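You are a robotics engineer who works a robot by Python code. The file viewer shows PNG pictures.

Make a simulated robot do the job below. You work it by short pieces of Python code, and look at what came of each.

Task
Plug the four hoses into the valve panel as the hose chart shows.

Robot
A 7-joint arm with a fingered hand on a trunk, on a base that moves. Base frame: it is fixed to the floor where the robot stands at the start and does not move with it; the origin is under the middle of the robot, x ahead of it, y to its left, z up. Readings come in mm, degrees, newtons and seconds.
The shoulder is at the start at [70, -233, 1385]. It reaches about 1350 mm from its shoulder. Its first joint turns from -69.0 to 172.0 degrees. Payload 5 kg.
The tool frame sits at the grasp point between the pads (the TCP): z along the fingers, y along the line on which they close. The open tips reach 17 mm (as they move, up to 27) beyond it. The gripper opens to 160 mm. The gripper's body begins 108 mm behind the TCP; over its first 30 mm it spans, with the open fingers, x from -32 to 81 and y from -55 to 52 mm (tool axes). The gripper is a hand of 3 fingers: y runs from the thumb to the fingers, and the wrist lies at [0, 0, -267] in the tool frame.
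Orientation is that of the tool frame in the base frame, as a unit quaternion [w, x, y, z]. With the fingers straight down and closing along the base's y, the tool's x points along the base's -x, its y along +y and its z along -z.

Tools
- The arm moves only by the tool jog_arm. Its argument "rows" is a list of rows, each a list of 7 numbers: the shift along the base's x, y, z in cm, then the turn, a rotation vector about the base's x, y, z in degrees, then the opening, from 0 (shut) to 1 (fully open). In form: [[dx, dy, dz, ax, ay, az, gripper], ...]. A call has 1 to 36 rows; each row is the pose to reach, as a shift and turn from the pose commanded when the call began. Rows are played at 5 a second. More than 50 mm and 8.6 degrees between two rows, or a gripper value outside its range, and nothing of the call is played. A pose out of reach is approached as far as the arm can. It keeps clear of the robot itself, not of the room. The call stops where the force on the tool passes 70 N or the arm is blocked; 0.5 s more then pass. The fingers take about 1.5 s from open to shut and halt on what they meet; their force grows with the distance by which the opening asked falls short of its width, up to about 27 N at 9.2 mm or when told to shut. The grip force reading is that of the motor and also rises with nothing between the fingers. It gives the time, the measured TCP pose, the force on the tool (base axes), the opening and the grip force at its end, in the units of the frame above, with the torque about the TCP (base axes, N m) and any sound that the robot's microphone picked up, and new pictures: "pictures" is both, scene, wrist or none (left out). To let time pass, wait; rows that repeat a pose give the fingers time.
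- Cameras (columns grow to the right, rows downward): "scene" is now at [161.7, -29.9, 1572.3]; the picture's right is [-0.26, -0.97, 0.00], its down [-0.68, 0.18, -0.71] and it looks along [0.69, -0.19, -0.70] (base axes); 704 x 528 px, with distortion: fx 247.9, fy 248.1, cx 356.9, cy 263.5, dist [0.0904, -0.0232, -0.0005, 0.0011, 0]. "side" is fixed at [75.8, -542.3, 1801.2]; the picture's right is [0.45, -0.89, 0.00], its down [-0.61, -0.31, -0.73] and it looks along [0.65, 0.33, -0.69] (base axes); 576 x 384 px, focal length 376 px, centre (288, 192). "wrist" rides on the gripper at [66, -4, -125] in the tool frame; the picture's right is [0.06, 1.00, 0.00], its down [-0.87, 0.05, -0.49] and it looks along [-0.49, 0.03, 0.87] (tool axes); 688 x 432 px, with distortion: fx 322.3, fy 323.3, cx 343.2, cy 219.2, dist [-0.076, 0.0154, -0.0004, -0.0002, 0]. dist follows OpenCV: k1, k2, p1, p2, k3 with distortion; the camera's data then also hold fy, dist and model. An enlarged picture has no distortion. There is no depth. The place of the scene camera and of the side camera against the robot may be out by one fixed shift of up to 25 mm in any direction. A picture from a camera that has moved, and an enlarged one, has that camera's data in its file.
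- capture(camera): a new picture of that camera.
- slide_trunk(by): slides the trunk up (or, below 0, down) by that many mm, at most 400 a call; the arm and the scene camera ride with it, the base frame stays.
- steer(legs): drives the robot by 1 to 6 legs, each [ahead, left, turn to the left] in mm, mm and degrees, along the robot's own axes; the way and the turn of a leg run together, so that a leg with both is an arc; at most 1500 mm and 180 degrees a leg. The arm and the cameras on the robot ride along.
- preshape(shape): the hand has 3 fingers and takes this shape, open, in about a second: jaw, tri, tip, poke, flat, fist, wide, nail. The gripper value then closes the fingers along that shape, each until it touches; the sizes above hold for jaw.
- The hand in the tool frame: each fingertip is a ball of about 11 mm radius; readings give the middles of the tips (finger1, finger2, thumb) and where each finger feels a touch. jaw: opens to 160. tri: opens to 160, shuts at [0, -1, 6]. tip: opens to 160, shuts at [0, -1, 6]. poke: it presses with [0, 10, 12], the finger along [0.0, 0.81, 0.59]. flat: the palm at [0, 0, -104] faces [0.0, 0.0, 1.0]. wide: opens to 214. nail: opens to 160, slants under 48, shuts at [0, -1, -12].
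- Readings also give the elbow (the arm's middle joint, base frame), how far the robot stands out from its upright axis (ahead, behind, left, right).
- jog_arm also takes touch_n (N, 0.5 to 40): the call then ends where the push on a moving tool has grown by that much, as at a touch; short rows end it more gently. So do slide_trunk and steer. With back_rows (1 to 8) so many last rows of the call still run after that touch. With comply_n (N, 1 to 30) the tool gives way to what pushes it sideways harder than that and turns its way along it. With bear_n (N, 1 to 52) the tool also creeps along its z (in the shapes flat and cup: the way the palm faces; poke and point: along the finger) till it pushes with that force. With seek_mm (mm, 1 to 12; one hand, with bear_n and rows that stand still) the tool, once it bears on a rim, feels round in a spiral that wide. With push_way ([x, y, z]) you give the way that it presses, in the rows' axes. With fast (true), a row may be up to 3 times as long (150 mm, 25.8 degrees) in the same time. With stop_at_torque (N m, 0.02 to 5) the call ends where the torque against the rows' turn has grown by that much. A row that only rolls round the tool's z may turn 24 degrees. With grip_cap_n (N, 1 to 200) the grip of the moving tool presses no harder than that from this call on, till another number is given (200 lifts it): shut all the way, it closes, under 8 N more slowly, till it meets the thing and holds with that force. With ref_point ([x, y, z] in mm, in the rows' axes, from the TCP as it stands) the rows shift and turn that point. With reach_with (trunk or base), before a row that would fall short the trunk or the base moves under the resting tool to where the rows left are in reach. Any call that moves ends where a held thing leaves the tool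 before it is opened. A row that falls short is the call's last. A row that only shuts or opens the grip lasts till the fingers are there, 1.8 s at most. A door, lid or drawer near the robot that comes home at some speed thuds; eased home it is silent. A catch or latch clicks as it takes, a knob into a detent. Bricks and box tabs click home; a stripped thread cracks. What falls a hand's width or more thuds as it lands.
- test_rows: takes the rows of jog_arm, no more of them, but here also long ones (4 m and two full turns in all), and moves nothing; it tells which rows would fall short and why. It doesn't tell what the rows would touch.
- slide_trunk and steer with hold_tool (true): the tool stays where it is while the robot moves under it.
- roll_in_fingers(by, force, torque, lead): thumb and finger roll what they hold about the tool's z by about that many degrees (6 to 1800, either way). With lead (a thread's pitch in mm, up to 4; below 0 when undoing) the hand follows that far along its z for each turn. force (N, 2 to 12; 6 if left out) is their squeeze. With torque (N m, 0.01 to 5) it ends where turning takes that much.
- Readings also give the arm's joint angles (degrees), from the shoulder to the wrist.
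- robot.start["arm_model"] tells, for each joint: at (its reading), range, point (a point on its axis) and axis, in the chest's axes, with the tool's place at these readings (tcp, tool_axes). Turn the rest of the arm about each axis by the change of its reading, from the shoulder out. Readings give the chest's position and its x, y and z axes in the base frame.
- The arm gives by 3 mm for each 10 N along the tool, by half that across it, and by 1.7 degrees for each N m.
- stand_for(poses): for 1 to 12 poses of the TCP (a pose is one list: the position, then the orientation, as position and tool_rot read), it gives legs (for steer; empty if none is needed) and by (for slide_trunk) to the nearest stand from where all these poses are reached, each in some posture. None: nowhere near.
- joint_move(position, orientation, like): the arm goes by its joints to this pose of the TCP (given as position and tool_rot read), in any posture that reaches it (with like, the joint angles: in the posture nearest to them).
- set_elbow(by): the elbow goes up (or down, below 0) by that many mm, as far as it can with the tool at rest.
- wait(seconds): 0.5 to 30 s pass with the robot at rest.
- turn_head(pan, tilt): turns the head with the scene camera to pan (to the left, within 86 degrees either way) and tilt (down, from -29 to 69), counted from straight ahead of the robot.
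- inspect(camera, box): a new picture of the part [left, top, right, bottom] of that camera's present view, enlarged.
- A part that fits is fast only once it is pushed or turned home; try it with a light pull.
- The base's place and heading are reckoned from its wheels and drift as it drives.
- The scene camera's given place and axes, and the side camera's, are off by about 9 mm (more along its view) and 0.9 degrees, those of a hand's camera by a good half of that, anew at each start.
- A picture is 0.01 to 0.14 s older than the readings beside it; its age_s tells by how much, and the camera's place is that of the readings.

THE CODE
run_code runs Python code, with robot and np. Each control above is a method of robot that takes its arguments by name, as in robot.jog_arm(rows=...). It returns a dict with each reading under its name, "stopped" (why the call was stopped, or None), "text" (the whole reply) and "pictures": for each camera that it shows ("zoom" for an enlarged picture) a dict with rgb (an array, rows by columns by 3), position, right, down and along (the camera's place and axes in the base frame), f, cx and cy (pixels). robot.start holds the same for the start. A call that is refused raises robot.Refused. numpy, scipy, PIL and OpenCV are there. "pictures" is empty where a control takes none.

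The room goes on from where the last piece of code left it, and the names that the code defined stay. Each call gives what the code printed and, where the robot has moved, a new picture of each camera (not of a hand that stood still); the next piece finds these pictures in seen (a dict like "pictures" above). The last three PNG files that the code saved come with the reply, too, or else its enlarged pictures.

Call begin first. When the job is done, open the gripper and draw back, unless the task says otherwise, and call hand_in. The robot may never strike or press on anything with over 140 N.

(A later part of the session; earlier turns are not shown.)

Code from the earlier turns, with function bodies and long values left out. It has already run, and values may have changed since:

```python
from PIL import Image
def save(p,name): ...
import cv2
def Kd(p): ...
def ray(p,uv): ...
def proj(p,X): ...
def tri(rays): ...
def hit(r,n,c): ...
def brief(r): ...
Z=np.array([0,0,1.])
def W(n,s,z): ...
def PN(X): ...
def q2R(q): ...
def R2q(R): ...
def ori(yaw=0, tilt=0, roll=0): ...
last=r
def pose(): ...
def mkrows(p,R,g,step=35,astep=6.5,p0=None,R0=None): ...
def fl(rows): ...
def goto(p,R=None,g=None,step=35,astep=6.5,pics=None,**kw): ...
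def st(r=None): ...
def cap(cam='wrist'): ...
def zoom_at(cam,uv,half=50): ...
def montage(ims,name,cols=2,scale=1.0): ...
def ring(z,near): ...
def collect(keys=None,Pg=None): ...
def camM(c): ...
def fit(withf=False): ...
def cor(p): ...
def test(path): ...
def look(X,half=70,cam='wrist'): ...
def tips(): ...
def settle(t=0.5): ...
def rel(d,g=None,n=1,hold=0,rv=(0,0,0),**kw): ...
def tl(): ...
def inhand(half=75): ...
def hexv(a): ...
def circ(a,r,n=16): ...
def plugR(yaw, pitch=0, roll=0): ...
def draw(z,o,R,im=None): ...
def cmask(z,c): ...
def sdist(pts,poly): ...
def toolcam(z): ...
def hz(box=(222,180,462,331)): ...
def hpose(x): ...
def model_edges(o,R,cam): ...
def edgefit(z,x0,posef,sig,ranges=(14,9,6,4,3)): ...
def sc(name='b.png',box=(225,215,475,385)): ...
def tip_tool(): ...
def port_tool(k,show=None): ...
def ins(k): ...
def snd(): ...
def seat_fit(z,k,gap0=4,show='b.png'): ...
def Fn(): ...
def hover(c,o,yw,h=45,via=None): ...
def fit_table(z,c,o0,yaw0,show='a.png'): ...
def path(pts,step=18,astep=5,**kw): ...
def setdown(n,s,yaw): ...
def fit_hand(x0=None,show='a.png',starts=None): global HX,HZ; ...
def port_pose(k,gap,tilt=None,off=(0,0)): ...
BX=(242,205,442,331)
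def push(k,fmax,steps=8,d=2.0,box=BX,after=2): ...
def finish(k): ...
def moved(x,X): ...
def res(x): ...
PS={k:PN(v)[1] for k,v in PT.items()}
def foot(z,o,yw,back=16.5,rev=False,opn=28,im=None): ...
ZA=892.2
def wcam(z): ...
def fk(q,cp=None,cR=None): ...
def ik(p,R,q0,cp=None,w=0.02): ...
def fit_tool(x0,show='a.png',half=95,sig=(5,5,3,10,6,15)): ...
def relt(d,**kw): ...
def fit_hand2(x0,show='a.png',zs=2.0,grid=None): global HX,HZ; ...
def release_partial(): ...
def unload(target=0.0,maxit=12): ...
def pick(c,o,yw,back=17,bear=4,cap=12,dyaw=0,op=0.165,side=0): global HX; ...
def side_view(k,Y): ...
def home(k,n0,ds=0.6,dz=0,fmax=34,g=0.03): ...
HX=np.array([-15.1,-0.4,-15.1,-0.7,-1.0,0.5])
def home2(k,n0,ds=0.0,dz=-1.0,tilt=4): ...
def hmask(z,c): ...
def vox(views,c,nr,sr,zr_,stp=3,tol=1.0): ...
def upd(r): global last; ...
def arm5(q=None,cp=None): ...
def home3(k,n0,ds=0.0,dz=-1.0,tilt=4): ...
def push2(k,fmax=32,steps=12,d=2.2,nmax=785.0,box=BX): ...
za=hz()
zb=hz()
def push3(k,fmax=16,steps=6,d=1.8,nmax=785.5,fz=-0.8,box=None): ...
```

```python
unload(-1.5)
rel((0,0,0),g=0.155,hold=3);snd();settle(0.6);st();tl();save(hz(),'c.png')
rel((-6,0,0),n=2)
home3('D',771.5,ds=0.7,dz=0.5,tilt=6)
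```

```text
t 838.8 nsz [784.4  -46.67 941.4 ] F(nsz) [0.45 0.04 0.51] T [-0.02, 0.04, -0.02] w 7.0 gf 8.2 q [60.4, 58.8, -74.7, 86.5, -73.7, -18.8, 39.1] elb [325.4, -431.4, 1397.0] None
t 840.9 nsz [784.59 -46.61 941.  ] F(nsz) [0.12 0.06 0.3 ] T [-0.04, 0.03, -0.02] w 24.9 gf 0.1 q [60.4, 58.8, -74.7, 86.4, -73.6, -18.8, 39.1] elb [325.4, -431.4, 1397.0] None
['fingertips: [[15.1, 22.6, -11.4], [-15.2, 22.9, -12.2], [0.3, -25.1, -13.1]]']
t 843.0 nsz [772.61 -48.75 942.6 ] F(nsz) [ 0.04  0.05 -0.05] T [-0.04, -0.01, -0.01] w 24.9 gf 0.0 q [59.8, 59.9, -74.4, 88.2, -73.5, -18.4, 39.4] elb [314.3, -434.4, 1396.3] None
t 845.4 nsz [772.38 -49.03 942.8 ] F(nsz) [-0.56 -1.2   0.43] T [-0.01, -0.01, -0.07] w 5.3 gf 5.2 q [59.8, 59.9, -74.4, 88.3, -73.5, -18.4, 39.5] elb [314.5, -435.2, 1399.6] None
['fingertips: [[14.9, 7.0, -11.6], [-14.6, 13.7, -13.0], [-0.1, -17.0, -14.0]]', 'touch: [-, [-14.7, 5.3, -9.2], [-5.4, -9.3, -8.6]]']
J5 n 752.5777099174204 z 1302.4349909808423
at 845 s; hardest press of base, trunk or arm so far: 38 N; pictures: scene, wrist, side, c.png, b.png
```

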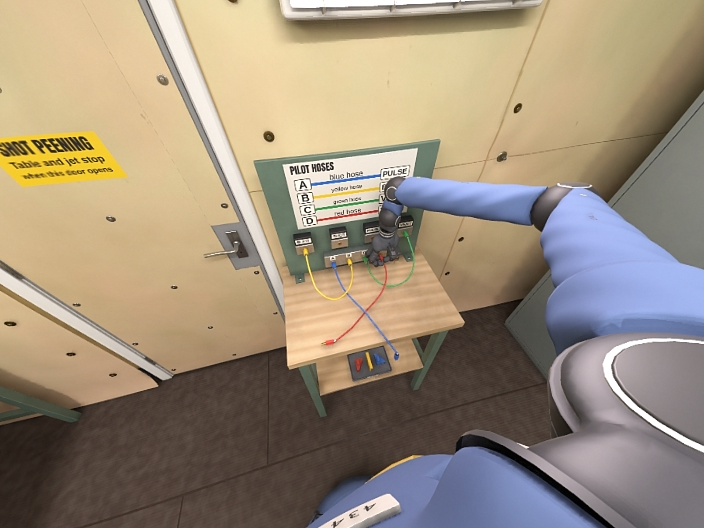

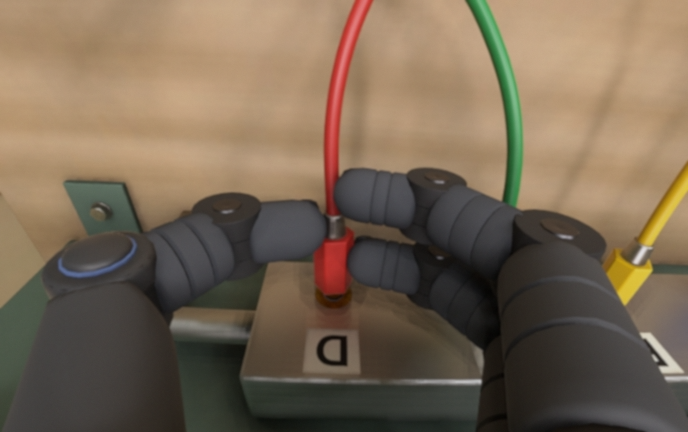

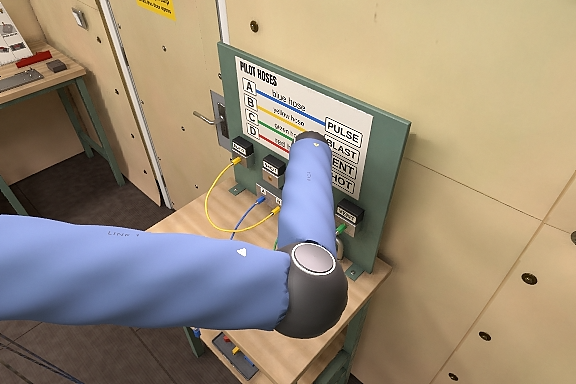

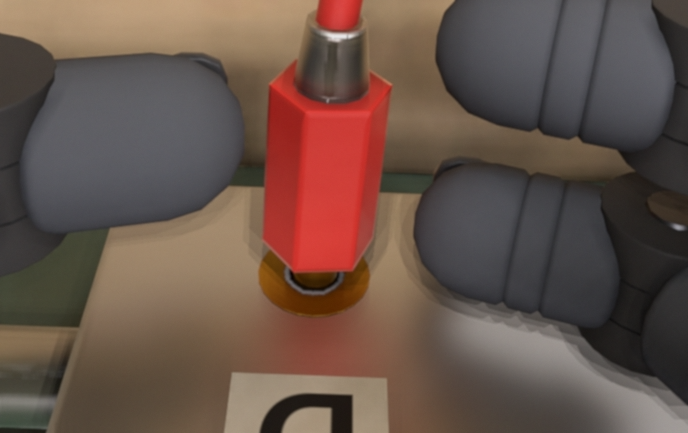

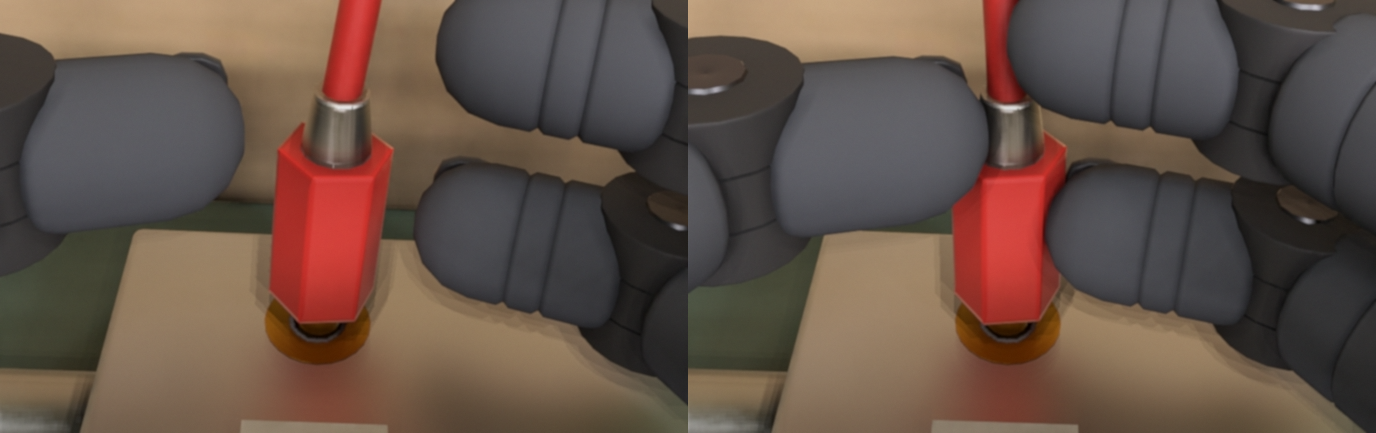

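```python
rel((0,0,0),g=0.15,hold=3)
rel((-0.5,0.3,-2.0),n=2,hold=2);st()
rel((0,0,0),g=0,hold=3,grip_cap_n=12);settle();st();tl()
print(push3('D',fmax=26,steps=8,d=2.2,nmax=783.5,fz=0.3,box=BX))
```

```text
t 847.8 nsz [771.34 -47.25 940.1 ] F(nsz) [-0.17  0.35  0.69] T [0.05, -0.03, -0.01] w 22.7 gf 0.1 q [59.6, 59.9, -74.4, 88.3, -73.3, -18.5, 39.4] elb [315.1, -432.8, 1396.1] None
t 850.1 nsz [772.82 -48.06 940.6 ] F(nsz) [-1.48 -0.31  0.83] T [-0.01, 0.0, -0.02] w 4.7 gf 5.1 q [59.6, 59.9, -74.4, 88.4, -73.3, -18.5, 39.4] elb [313.0, -435.0, 1395.2] None
['fingertips: [[15.9, 7.8, -12.3], [-14.8, 14.1, -10.5], [0.2, -16.3, -12.4]]', 'touch: [-, [-15.5, 5.5, -7.8], [-7.0, -10.5, -8.2]]']
n 773.3 s -48.2 z 940.5 F [-6.44  0.2   1.76] T [-0.03, -0.09, -0.09] w 4.8 ['touch: [-, [-14.8, 5.4, -7.8], [-7.5, -10.4, -9.3]]']
n 773.0 s -48.9 z 940.3 F [-12.86  -0.18   2.34] T [-0.02, -0.17, -0.12] w 4.8 ['touch: [-, [-15.0, 6.3, -7.9], [-7.1, -11.0, -9.4]]']
n 773.4 s -49.1 z 940.3 F [-17.78   0.41   2.54] T [-0.03, -0.22, -0.12] w 4.8 ['touch: [-, [-15.5, 6.1, -7.7], [-5.8, -11.3, -8.7]]']
n 776.7 s -50.3 z 942.3 F [-16.65  -1.59   4.42] T [-0.07, -0.13, -0.04] w 5.6 ['touch: [-, [-14.2, 7.3, -8.2], [-2.4, -9.0, -7.7]]']
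n 779.0 s -48.6 z 943.4 F [-12.44  -1.37   6.08] T [-0.03, -0.05, -0.02] w 5.7 ['touch: [[11.3, 2.9, -7.3], [-15.5, 7.2, -8.2], [-0.1, -8.8, -8.6]]']
n 781.1 s -49.1 z 943.1 F [-11.65   0.65   7.16] T [-0.08, -0.06, 0.01] w 6.0 ['touch: [[13.0, 1.7, -7.3], [-14.6, 6.1, -8.1], [-0.2, -9.2, -8.1]]']
n 783.8 s -48.2 z 943.3 F [-10.74   0.11   6.15] T [-0.05, -0.05, -0.01] w 5.8 ['touch: [[13.3, 2.0, -6.2], [-15.3, 6.5, -8.0], [1.2, -8.8, -7.7]]']
False
at 856 s; hardest press of base, trunk or arm so far: 38 N; pictures: scene, wrist, side, a.png
```

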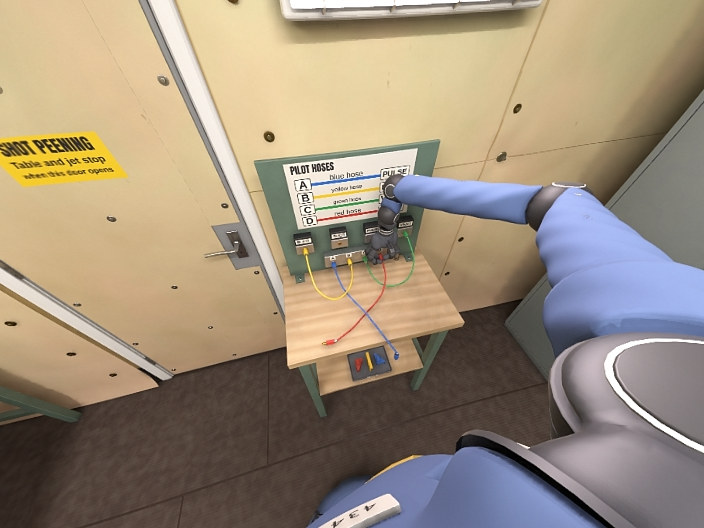

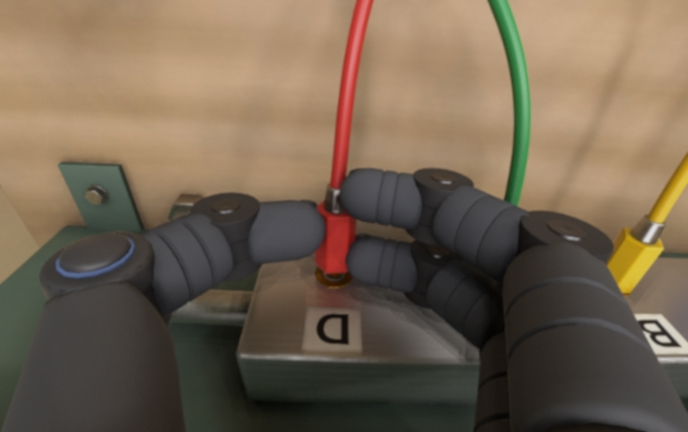

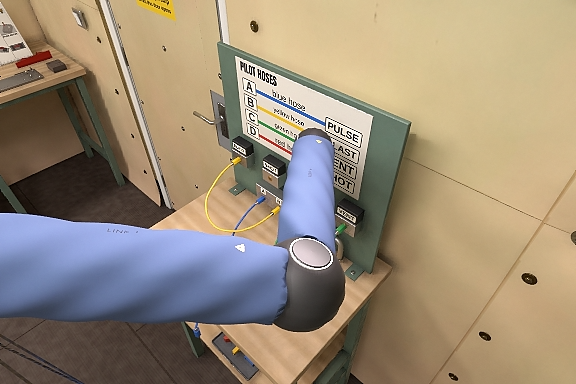

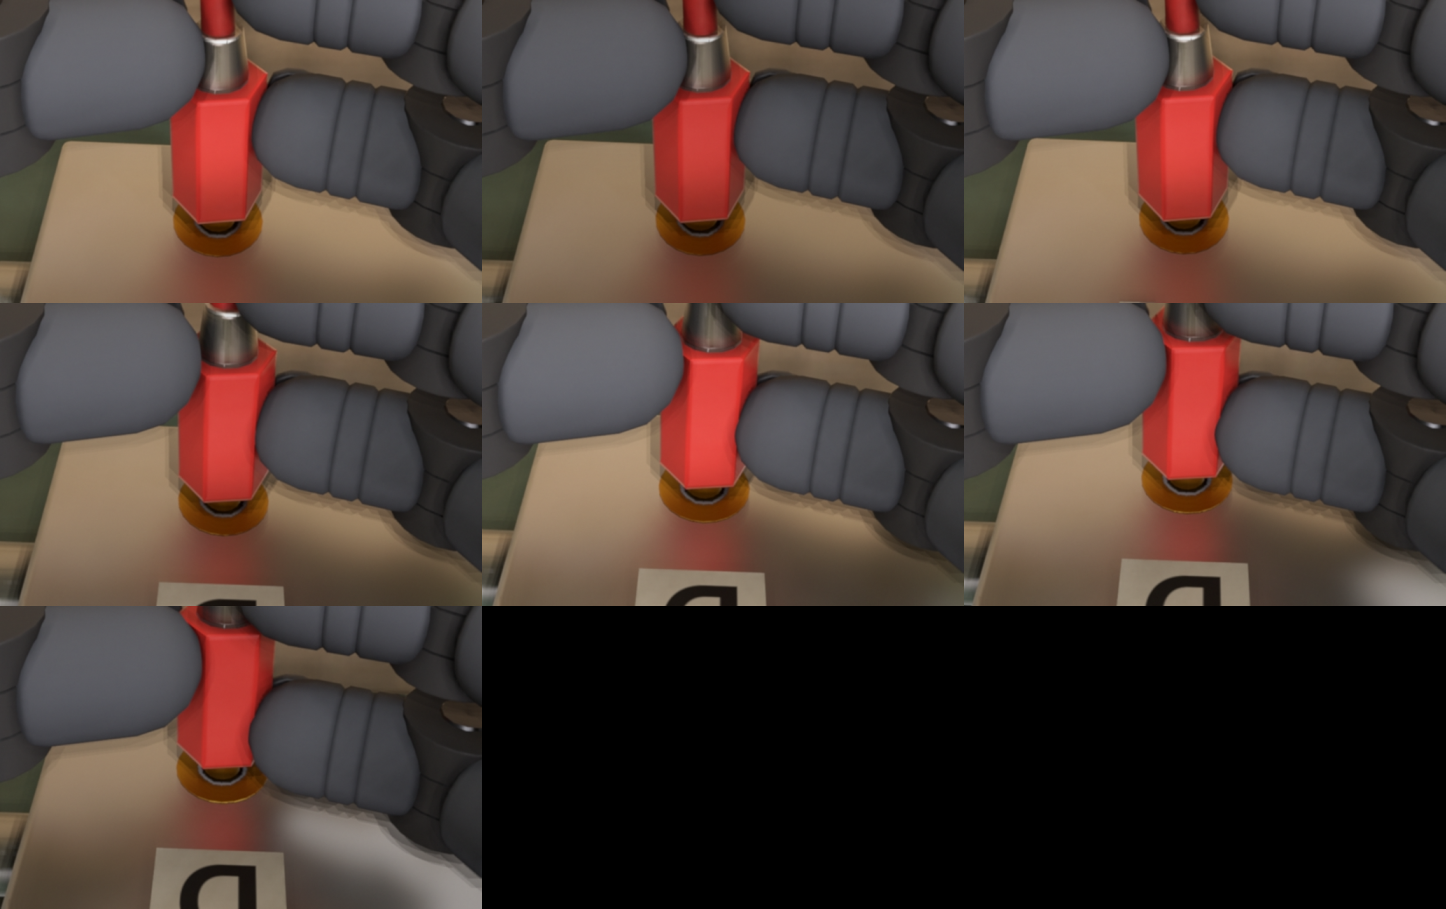

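```python
unload(-1.5)
rel((0,0,0),g=0.155,hold=3);snd();settle(0.6);st();tl()
rel((-6,0,-2),n=2)
goto(W(771,PS['D']+0.8,937.5),ori(0,5.5),step=4,astep=2);settle();st();z0=hz()
fit_hand2([-32,0,-17,0,-4,-6],zs=2,grid=[(a,0,b,0) for a in(0,2,-2) for b in(0,-3,3)],show=None);ins('D')
rel((0,0,0),g=0,hold=3,grip_cap_n=16);settle();st();tl();z1=hz()
montage([z0['rgb'],z1['rgb'],draw(HZ,*hpose(HX))],'b.png',cols=2)
```

```text
t 859.0 nsz [783.33 -48.02 943.7 ] F(nsz) [0.56 0.07 4.5 ] T [-0.03, 0.02, 0.04] w 5.4 gf 5.0 q [60.2, 59.1, -74.1, 86.6, -74.0, -18.2, 38.5] elb [323.2, -429.5, 1398.1] None
t 862.0 nsz [783.86 -49.84 945.2 ] F(nsz) [-0.39  0.15 -0.06] T [0.01, 0.01, 0.0] w 23.2 gf 0.1 q [60.3, 59.2, -74.1, 86.7, -74.0, -18.1, 38.5] elb [321.4, -428.9, 1399.3] None
['fingertips: [[14.7, 22.9, -10.8], [-14.9, 22.6, -11.3], [-0.5, -25.2, -12.6]]']
t 864.2 nsz [771.13 -46.89 937.7 ] F(nsz) [ 0.15 -0.34  0.32] T [0.01, 0.03, 0.01] w 23.2 gf 0.0 q [59.2, 59.7, -74.1, 88.2, -73.5, -18.7, 39.8] elb [316.7, -433.3, 1393.9] None
[-37.    -1.4  -15.25  -0.5    1.59  -7.85] 0.79 84
[-16.71  -0.18 -31.3    0.26 -15.67  -5.13] 0.80 72
[-22.88  -0.56 -28.35  -0.16  -8.25  -7.12] 1.12 76
[-22.48  -0.56 -28.77  -0.28  -8.53  -7.12] 1.17 78
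tip [-52.99  -1.54 -15.69]
tip rel port [10.14 -0.27  2.46]
t 866.8 nsz [771.03 -46.92 937.7 ] F(nsz) [-0.62 -0.7   0.44] T [-0.03, -0.03, -0.04] w 4.4 gf 15.6 q [59.2, 59.7, -74.1, 88.3, -73.4, -18.7, 39.9] elb [316.7, -433.3, 1393.9] None
['fingertips: [[15.2, 5.7, -11.5], [-15.2, 13.3, -11.7], [0.0, -15.8, -14.5]]', 'touch: [-, [-15.3, 7.3, -9.6], [-5.3, -9.3, -13.5]]']
at 867 s; hardest press of base, trunk or arm so far: 38 N; pictures: scene, wrist, side, b.png
```

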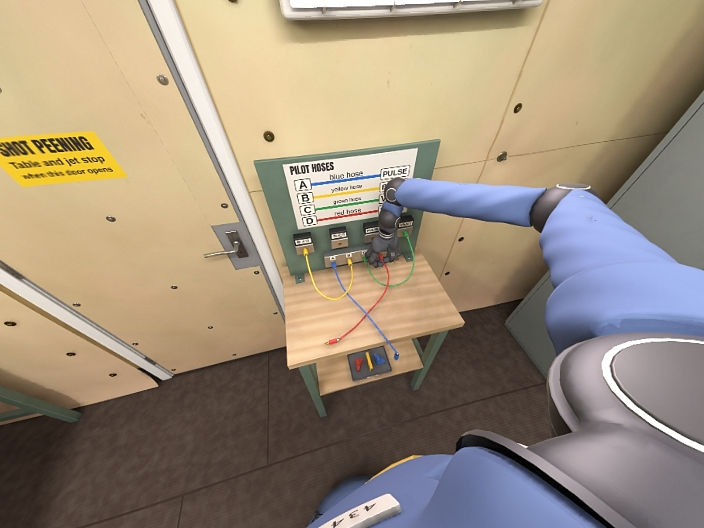

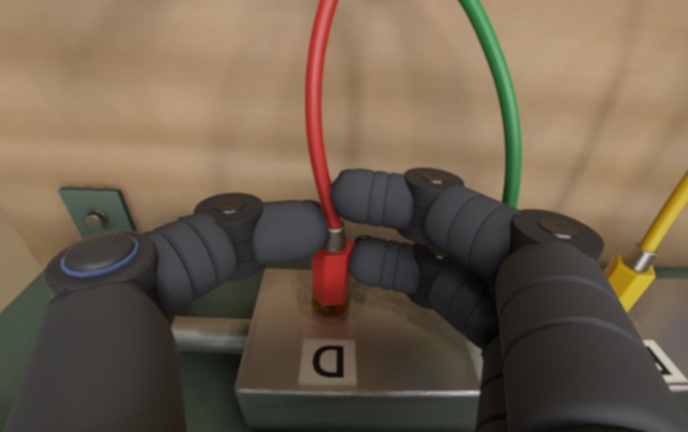

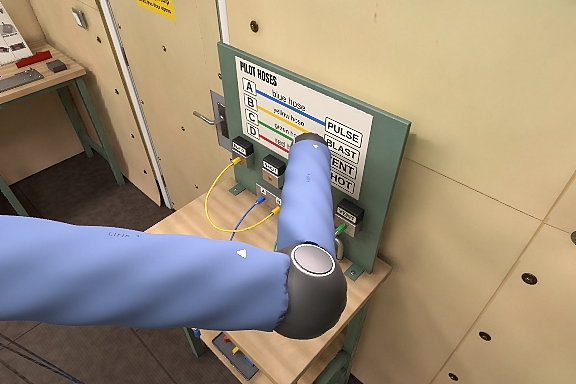

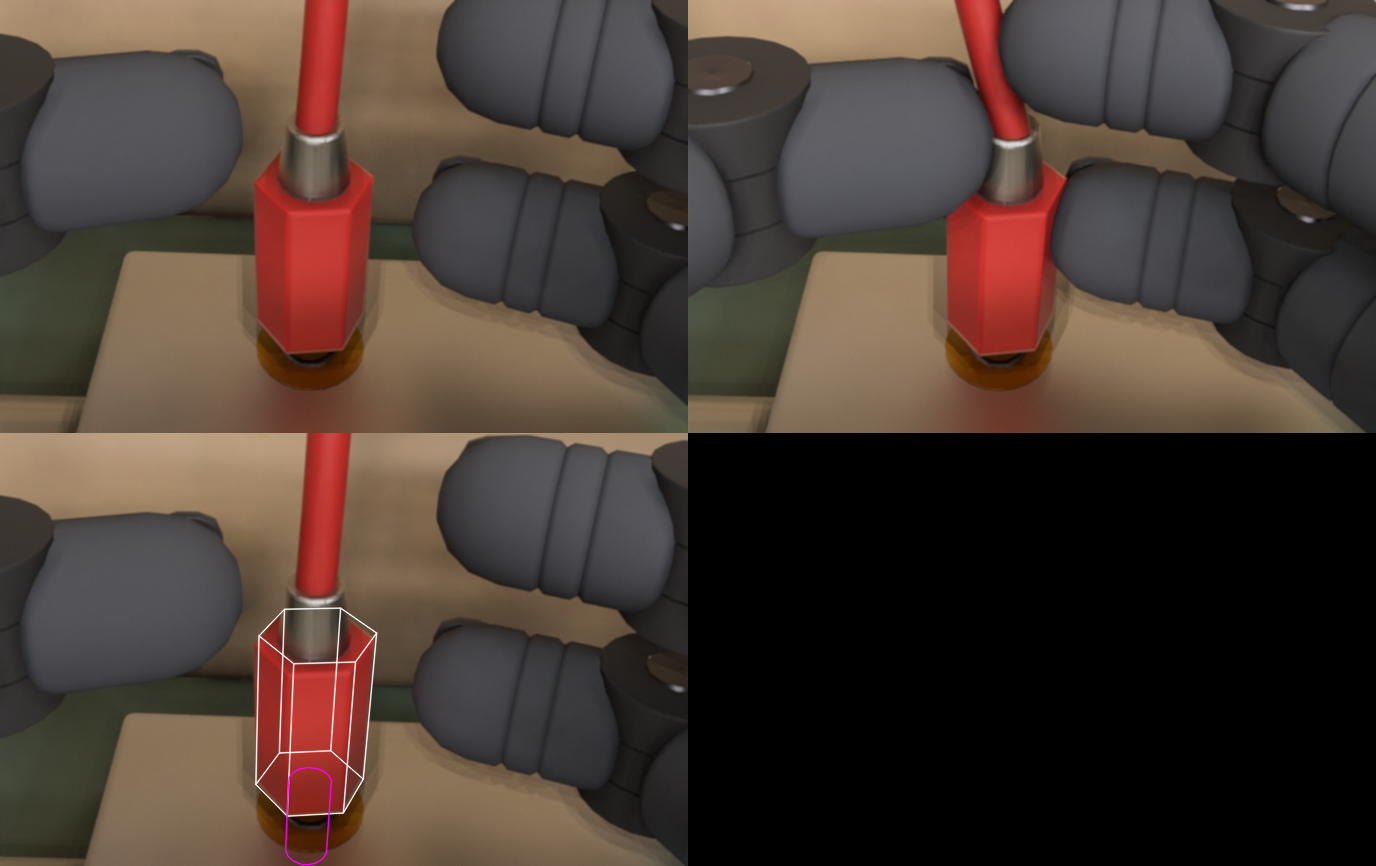

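```python
def push4(k,fmax=30,steps=10,d=2.2,nmax=782.5,box=BX):
    ims=[];snapped=False
    for i in range(steps):
        f=Fn();lat=np.clip(f[1]*0.15,-0.4,0.4)
        r=rel((d,lat,0),n=2,hold=2);f=Fn()
        nn=PN(pose()[0])
        print('n %.1f s %.1f z %.1f'%tuple(nn),'F',f,'T',last['wrist_torque'],'w',last['grip_width'],[l for l in last['text'].split('\n') if l.startswith(('touch','heard'))])
        ims.append(hz(box)['rgb'])
        if 'snap' in last['text']: snapped=True
        if r['stopped'] or 'leant' in r['text'] or -f[0]>fmax or np.linalg.norm(f[1:])>5.5 or (snapped and -f[0]>14) or nn[0]>nmax: break
    montage(ims,'a.png',cols=3,scale=0.7);return snapped
print(push4('D'))
```

```text
n 771.4 s -47.0 z 937.6 F [-4.29 -0.54 -0.04] T [0.0, -0.09, -0.03] w 4.4 ['touch: [-, [-14.4, 7.1, -10.0], [-5.1, -9.1, -12.7]]']
n 772.8 s -45.7 z 939.0 F [-9.57 -1.03  0.22] T [0.03, -0.11, -0.06] w 4.4 ['touch: [-, [-15.2, 7.1, -10.6], [-5.8, -9.3, -12.0]]']
n 774.9 s -46.3 z 936.3 F [-13.55  -1.15   1.23] T [-0.04, -0.18, -0.12] w 4.3 ['touch: [-, [-15.2, 7.2, -9.5], [-5.9, -11.1, -13.2]]']
n 775.0 s -47.7 z 936.5 F [-16.91  -0.67   1.63] T [-0.08, -0.26, -0.09] w 4.4 ['touch: [-, [-14.3, 7.4, -9.0], [-5.9, -9.4, -14.1]]']
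n 776.9 s -46.8 z 937.6 F [-13.48  -0.71   1.52] T [-0.08, -0.16, -0.07] w 4.4 ['touch: [-, [-14.8, 6.9, -9.9], [-6.1, -8.7, -14.2]]', 'heard: snap']
n 777.2 s -46.9 z 937.6 F [-18.67  -0.19   2.36] T [-0.08, -0.28, -0.11] w 4.5 ['touch: [-, [-14.8, 6.2, -10.5], [-6.1, -9.9, -14.5]]']
True
at 872 s; hardest press of base, trunk or arm so far: 38 N; pictures: scene, wrist, side, a.png
```

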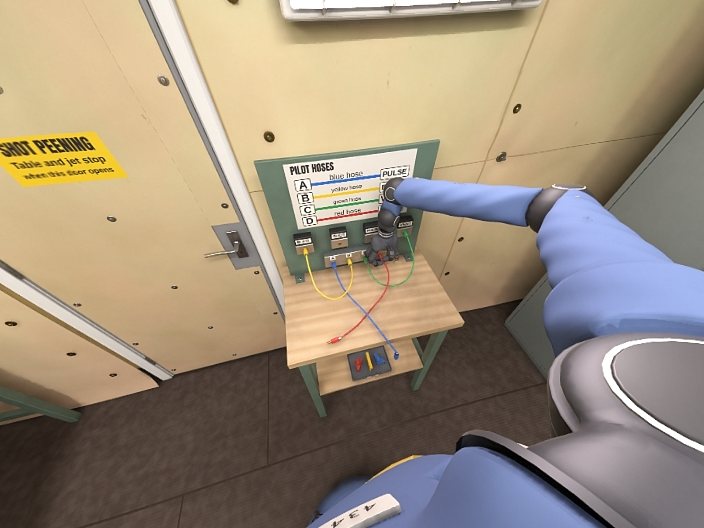

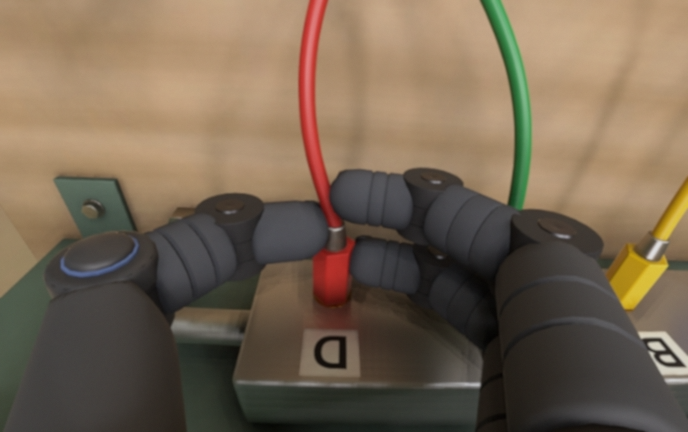

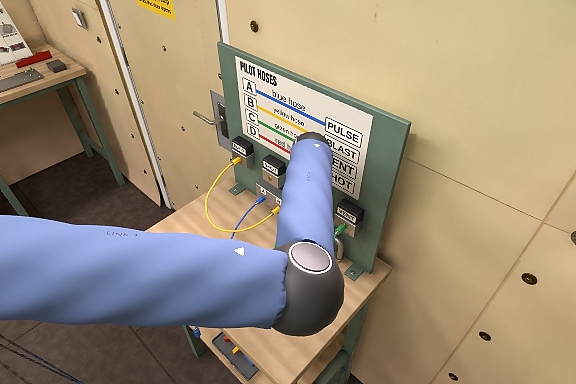

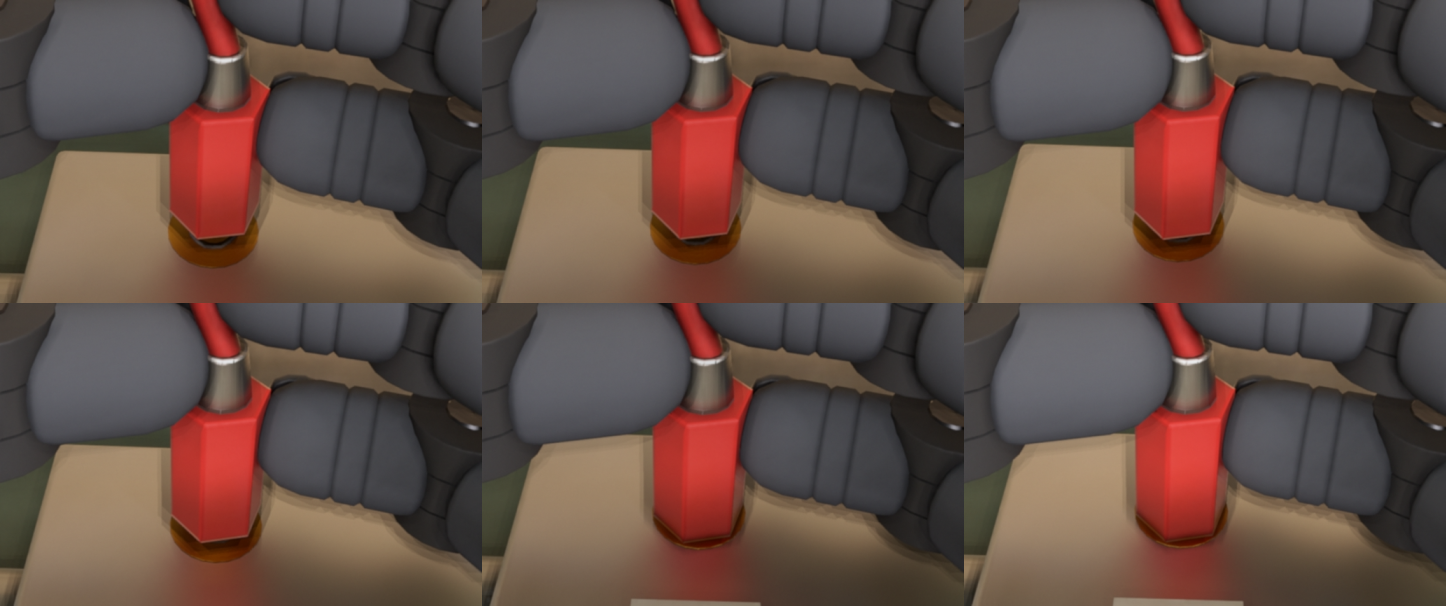

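```python
finish('D');st()
rel((-60,0,50),n=5);settle();st()
upd(robot.set_elbow(by=120));st()
zs_=sc('b.png',(265,215,475,375))
```

```text
t 875.7 nsz [776.94 -47.17 938.5 ] F(nsz) [3.95 0.09 1.98] T [0.03, 0.0, -0.02] w 3.0 gf 15.9 q [59.6, 59.1, -74.0, 87.0, -74.2, -18.6, 39.5] elb [322.5, -432.4, 1394.0] None
t 881.4 nsz [774.57 -47.97 961.9 ] F(nsz) [-0.09 -0.19  0.21] T [-0.03, -0.02, 0.0] w 23.8 gf 0.1 q [60.6, 59.9, -73.1, 89.0, -76.5, -18.2, 40.9] elb [317.1, -432.3, 1402.9] None
t 883.3 nsz [ 744.78  -46.55 1024.1 ] F(nsz) [0.41 0.74 0.7 ] T [0.03, -0.01, 0.01] w 23.9 gf 0.0 q [72.8, 64.2, -85.0, 97.8, -76.9, -13.4, 48.2] elb [307.1, -453.0, 1462.1] None
t 885.4 nsz [ 683.1   -46.51 1074.3 ] F(nsz) [ 0.19  0.24 -0.38] T [-0.02, 0.0, 0.0] w 23.9 gf 0.1 q [82.6, 68.9, -93.4, 109.2, -78.2, -11.0, 55.9] elb [274.3, -475.3, 1510.5] None
t 887.5 nsz [ 683.39  -46.42 1074.1 ] F(nsz) [ 0.06 -0.19 -0.8 ] T [0.01, 0.0, 0.0] w 23.9 gf 0.0 q [82.6, 68.9, -93.4, 109.2, -78.2, -11.0, 55.9] elb [278.5, -476.3, 1509.4] None
at 888 s; hardest press of base, trunk or arm so far: 38 N; pictures: scene, wrist, side, a.png, b.png
```

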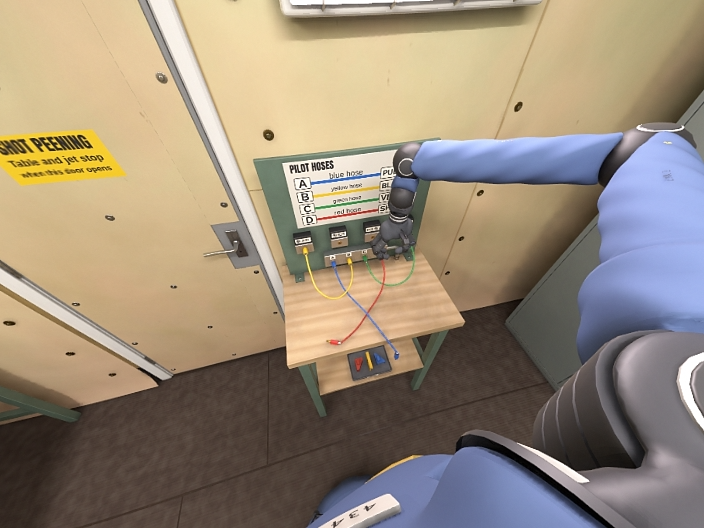

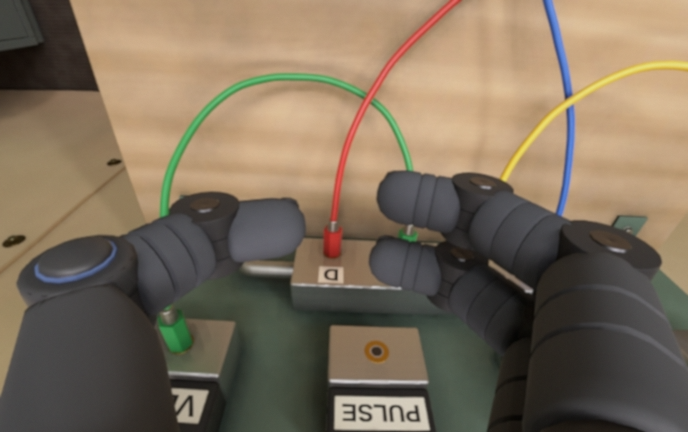

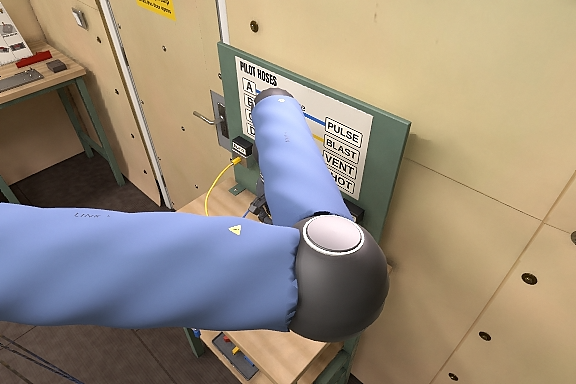

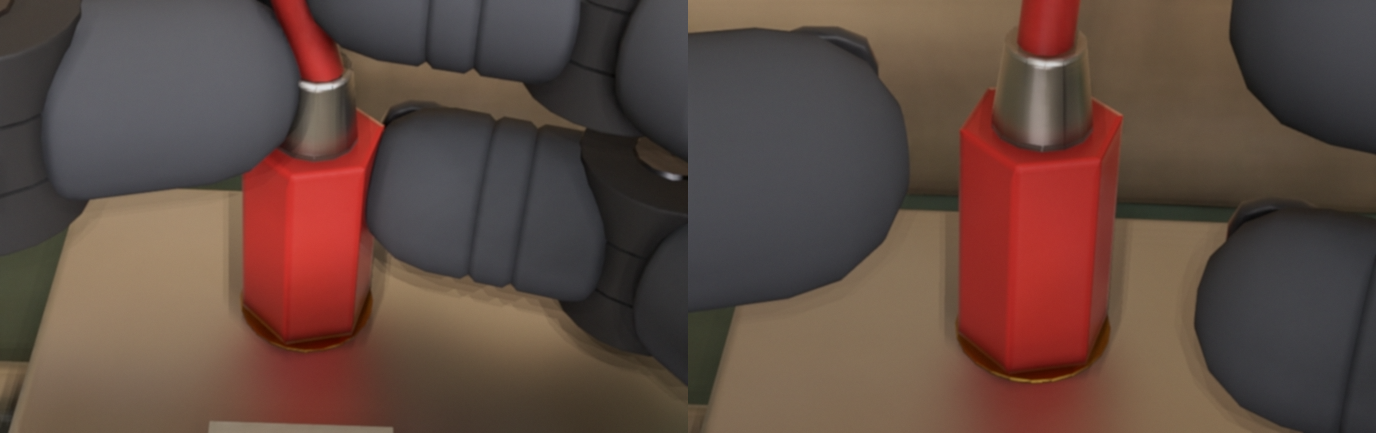

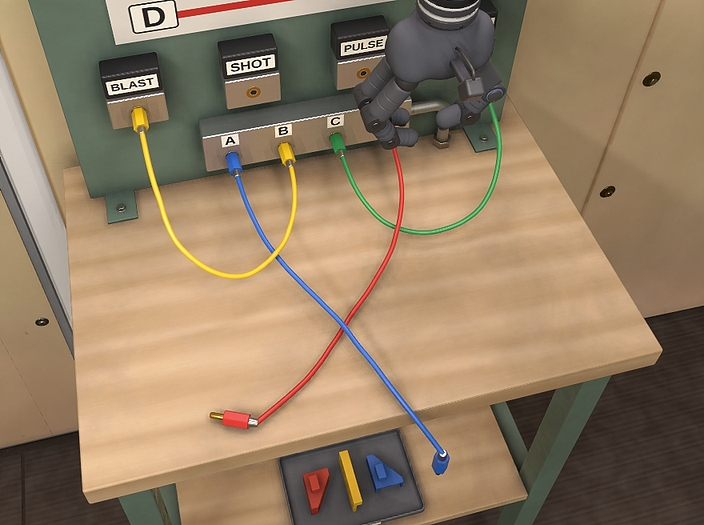

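```python
X=hit(ray(zs_,(225,417)),Z,ZA);print(PN(X))
path([(W(600,80,1110),ori(30,0)),(W(490,190,1020),ori(75,0))],30,6);settle();st()
z=look(W(482,205,ZA),110);save(z,'a.png')
m=cmask(z,'r');ys,xs=np.nonzero(cv2.morphologyEx(m,cv2.MORPH_OPEN,np.ones((31,31),np.uint8)));print(xs.mean(),ys.mean())
c0=hit(ray(z,(xs.mean(),ys.mean())),Z,ZA)
o,yw=fit_table(z,'r',c0+plugR(75).apply([12,0,0]),72,'b.png')
```

```text
[480.58 223.81 892.2 ]
t 891.9 nsz [ 491.38  189.58 1019.  ] F(nsz) [-0.18 -0.08 -0.14] T [-0.02, 0.01, -0.02] w 23.9 gf 0.1 q [86.2, 47.0, -108.4, 126.4, -74.3, -14.7, 19.2] elb [446.5, -350.1, 1500.1] None
358.3558823529412 285.8267973856209
plug r front [486.88 234.54 892.2 ] yaw 65.3 roll -1.2 res 0.46 n 116
at 892 s; hardest press of base, trunk or arm so far: 38 N; pictures: scene, wrist, side, a.png, b.png
```

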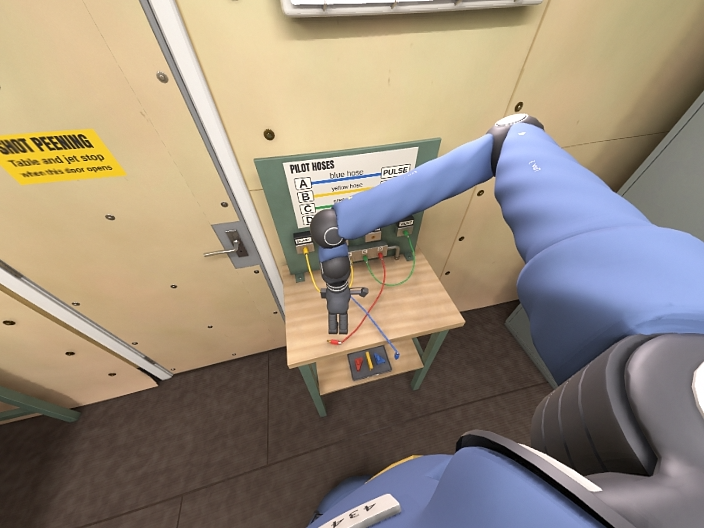

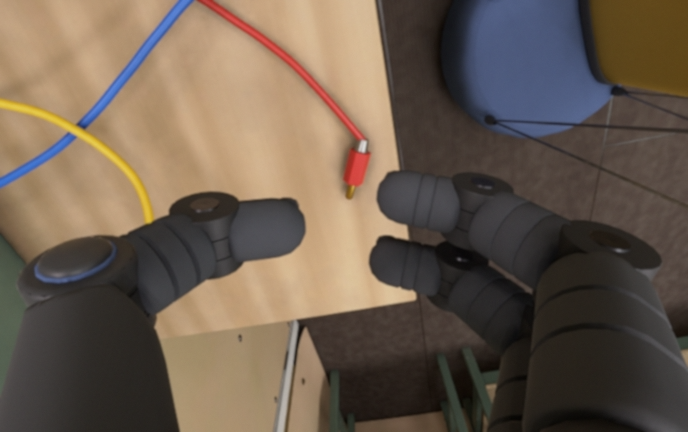

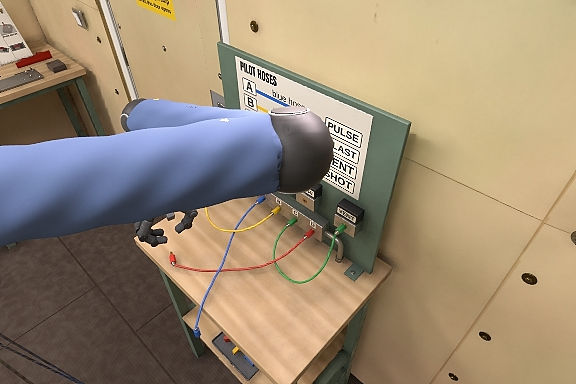

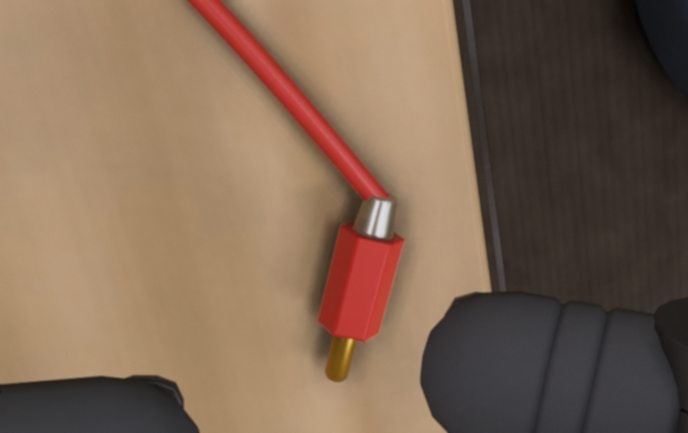

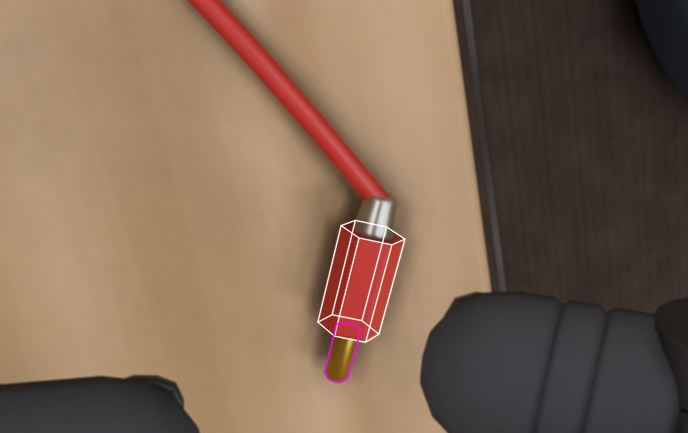

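```python
o,yw=hover('r',o,yw)
z=look(o+plugR(yw).apply([-10,0,0]),140);Image.fromarray(foot(z,o,yw,17,opn=25)).save('b.png')
ok=pick('r',o,yw,back=17,op=0.16)
print(ok,HX)
```

```text
t 894.7 nsz [477.15 213.76 937.6 ] F(nsz) [ 0.25 -0.4   0.14] T [0.0, 0.01, -0.01] w 27.0 gf 0.0 q [83.6, 41.3, -116.2, 121.5, -66.1, -19.5, 28.1] elb [479.6, -308.0, 1470.3] None
plug r front [489.12 233.7  892.2 ] yaw 65.3 roll -1.7 res 0.96 n 116
plug r front [486.97 233.58 892.2 ] yaw 65.3 roll -1.1 res 0.57 n 115
close fit shift [-2.15 -0.12 -0.  ] 0.018751669098577395
STOP stopped in row 10: the force on the tool changed by as much as was asked; the commanded pose now lies on the row's line, as far along as the tool got
t 900.8 nsz [482.27 217.96 877.8 ] F(nsz) [-0.18  0.26  1.8 ] T [0.04, 0.0, 0.03] w 26.4 gf 0.0 q [78.8, 39.7, -117.2, 116.0, -62.3, -22.3, 23.8] elb [482.4, -298.9, 1434.0] stopped in row 10: the force on the tool changed by as much as was asked; the commanded pose now lies on the row's line, as far along as the tool got
['fingertips: [[15.6, 22.6, -11.7], [-15.7, 23.5, -12.3], [0.0, -24.4, -13.0]]', 'touch: [[9.7, 16.8, -1.1], [-19.2, 18.2, -0.8], [-0.1, -25.6, -1.3]]']
t 903.7 nsz [480.29 217.28 878.7 ] F(nsz) [-0.83 -0.57  4.52] T [0.04, 0.0, 0.01] w 14.3 gf 4.7 q [78.7, 39.7, -117.2, 115.9, -62.2, -22.3, 23.7] elb [477.4, -299.4, 1436.4] None
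['fingertips: [[14.6, 15.9, -12.1], [-15.2, 16.7, -12.0], [-0.9, -18.9, -13.5]]', 'touch: [[12.9, 10.6, -6.5], [-14.5, 13.6, -6.0], [-0.2, -11.4, -8.2]]']
['fingertips: [[15.0, 15.5, -9.9], [-14.9, 16.4, -11.6], [-0.9, -18.9, -13.5]]', 'touch: [[12.1, 8.5, -8.7], [-14.7, 7.4, -8.6], [0.5, -9.9, -9.3]]']
t 907.8 nsz [481.02 218.33 888.3 ] F(nsz) [ 0.05  0.15 -0.12] T [0.0, -0.02, -0.03] w 11.2 gf 8.0 q [79.4, 39.9, -116.8, 116.7, -63.1, -22.0, 24.4] elb [483.0, -300.2, 1440.4] None
['fingertips: [[15.6, 15.2, -10.6], [-14.9, 16.4, -11.6], [0.8, -19.2, -13.1]]', 'touch: [[11.6, 8.4, -7.2], [-15.8, 6.2, -8.8], [0.0, -10.9, -8.6]]']
[-18.17  -0.2  -13.05  -1.36   2.71   1.02] 0.54 79
[-17.52  -0.22 -13.81  -0.97   1.99   0.86] 0.54 78
[-17.46  -0.22 -13.9   -1.11   2.05   1.35] 0.57 79
[-17.4   -0.24 -13.95  -1.04   1.86   1.56] 0.56 78
tip [-34.14  -0.58 -13.8 ]
True [-18.17  -0.2  -13.05  -1.36   2.71   1.02]
at 908 s; hardest press of base, trunk or arm so far: 38 N; pictures: scene, wrist, side, b.png, a.png
```

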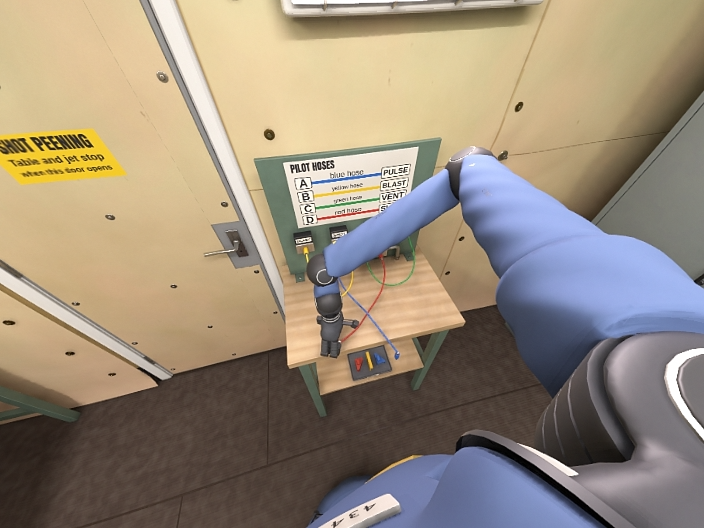

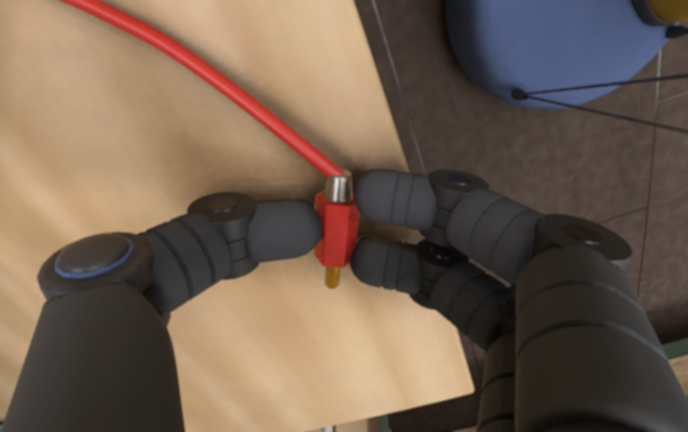

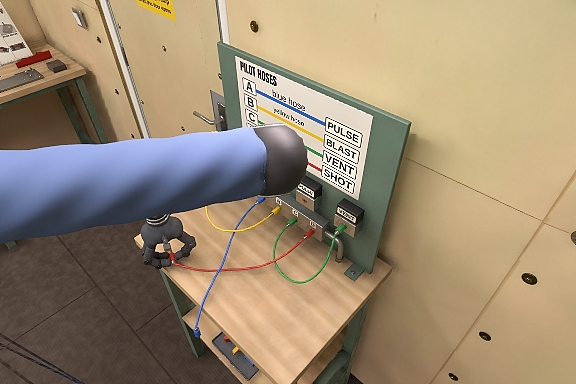

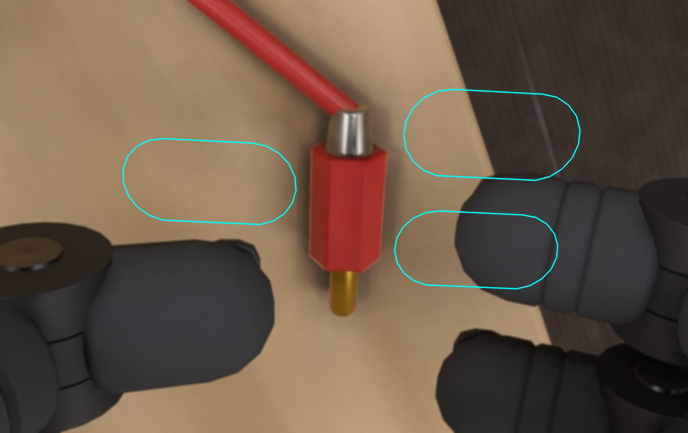

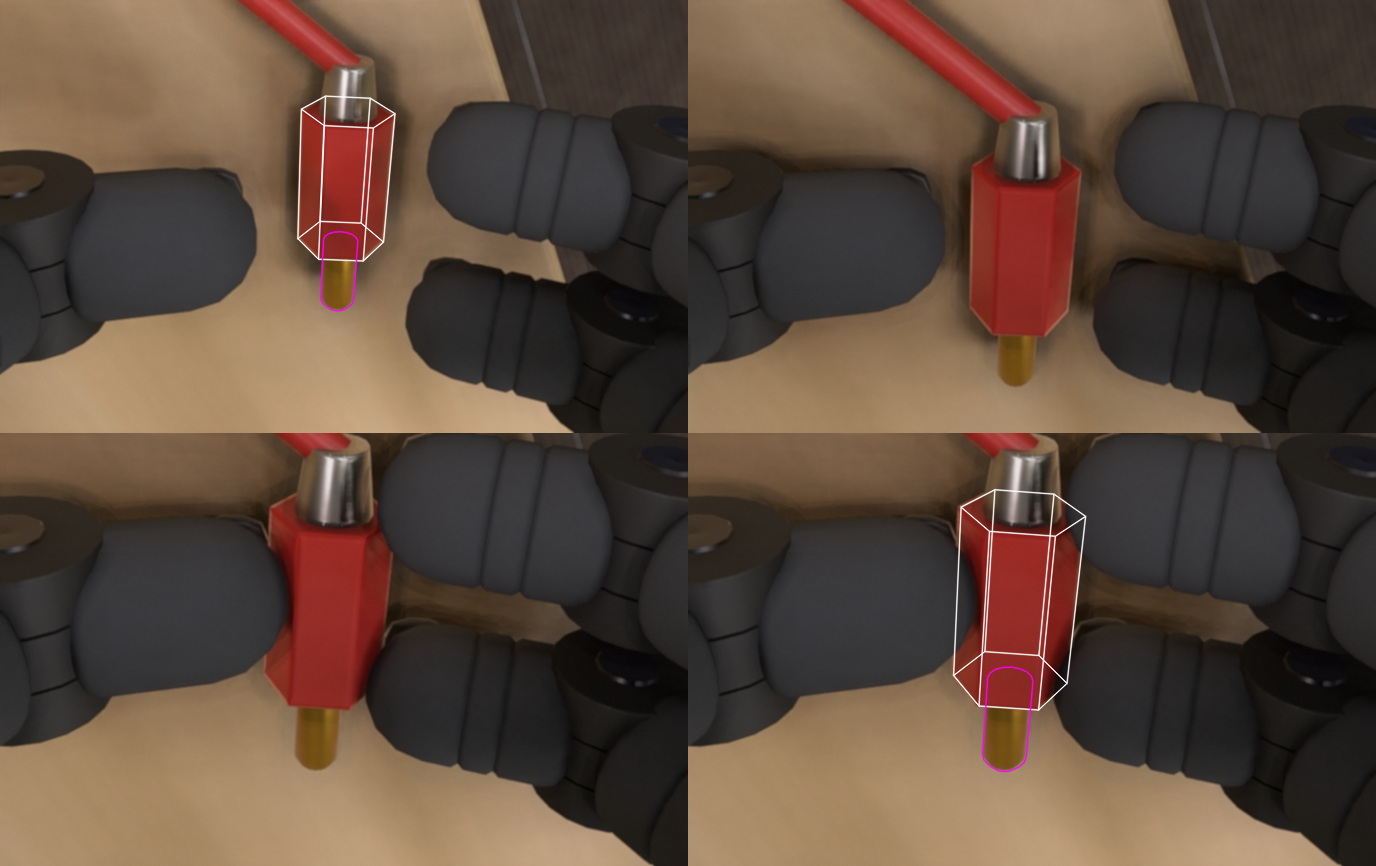

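```python
path([(W(505,220,935),ori(65,0)),(W(570,215,1000),ori(58,2)),(W(640,185,1040),ori(42,3))],step=14,astep=4);settle();st();tl()
zs_=sc('b.png',(265,215,475,375))
```

```text
t 912.4 nsz [ 639.78  185.75 1038.6 ] F(nsz) [-0.41  0.07 -0.01] T [0.03, -0.03, 0.0] w 8.0 gf 11.5 q [90.1, 47.7, -108.6, 110.8, -70.1, -8.6, 36.0] elb [442.1, -359.2, 1532.5] None
['fingertips: [[15.0, 14.4, -11.9], [-14.3, 14.1, -12.0], [0.0, -17.1, -13.2]]', 'touch: [[8.7, 6.0, -2.9], [-15.9, 6.9, -3.4], [-2.2, -8.0, -4.0]]']
at 913 s; hardest press of base, trunk or arm so far: 38 N; pictures: scene, wrist, side, b.png
```

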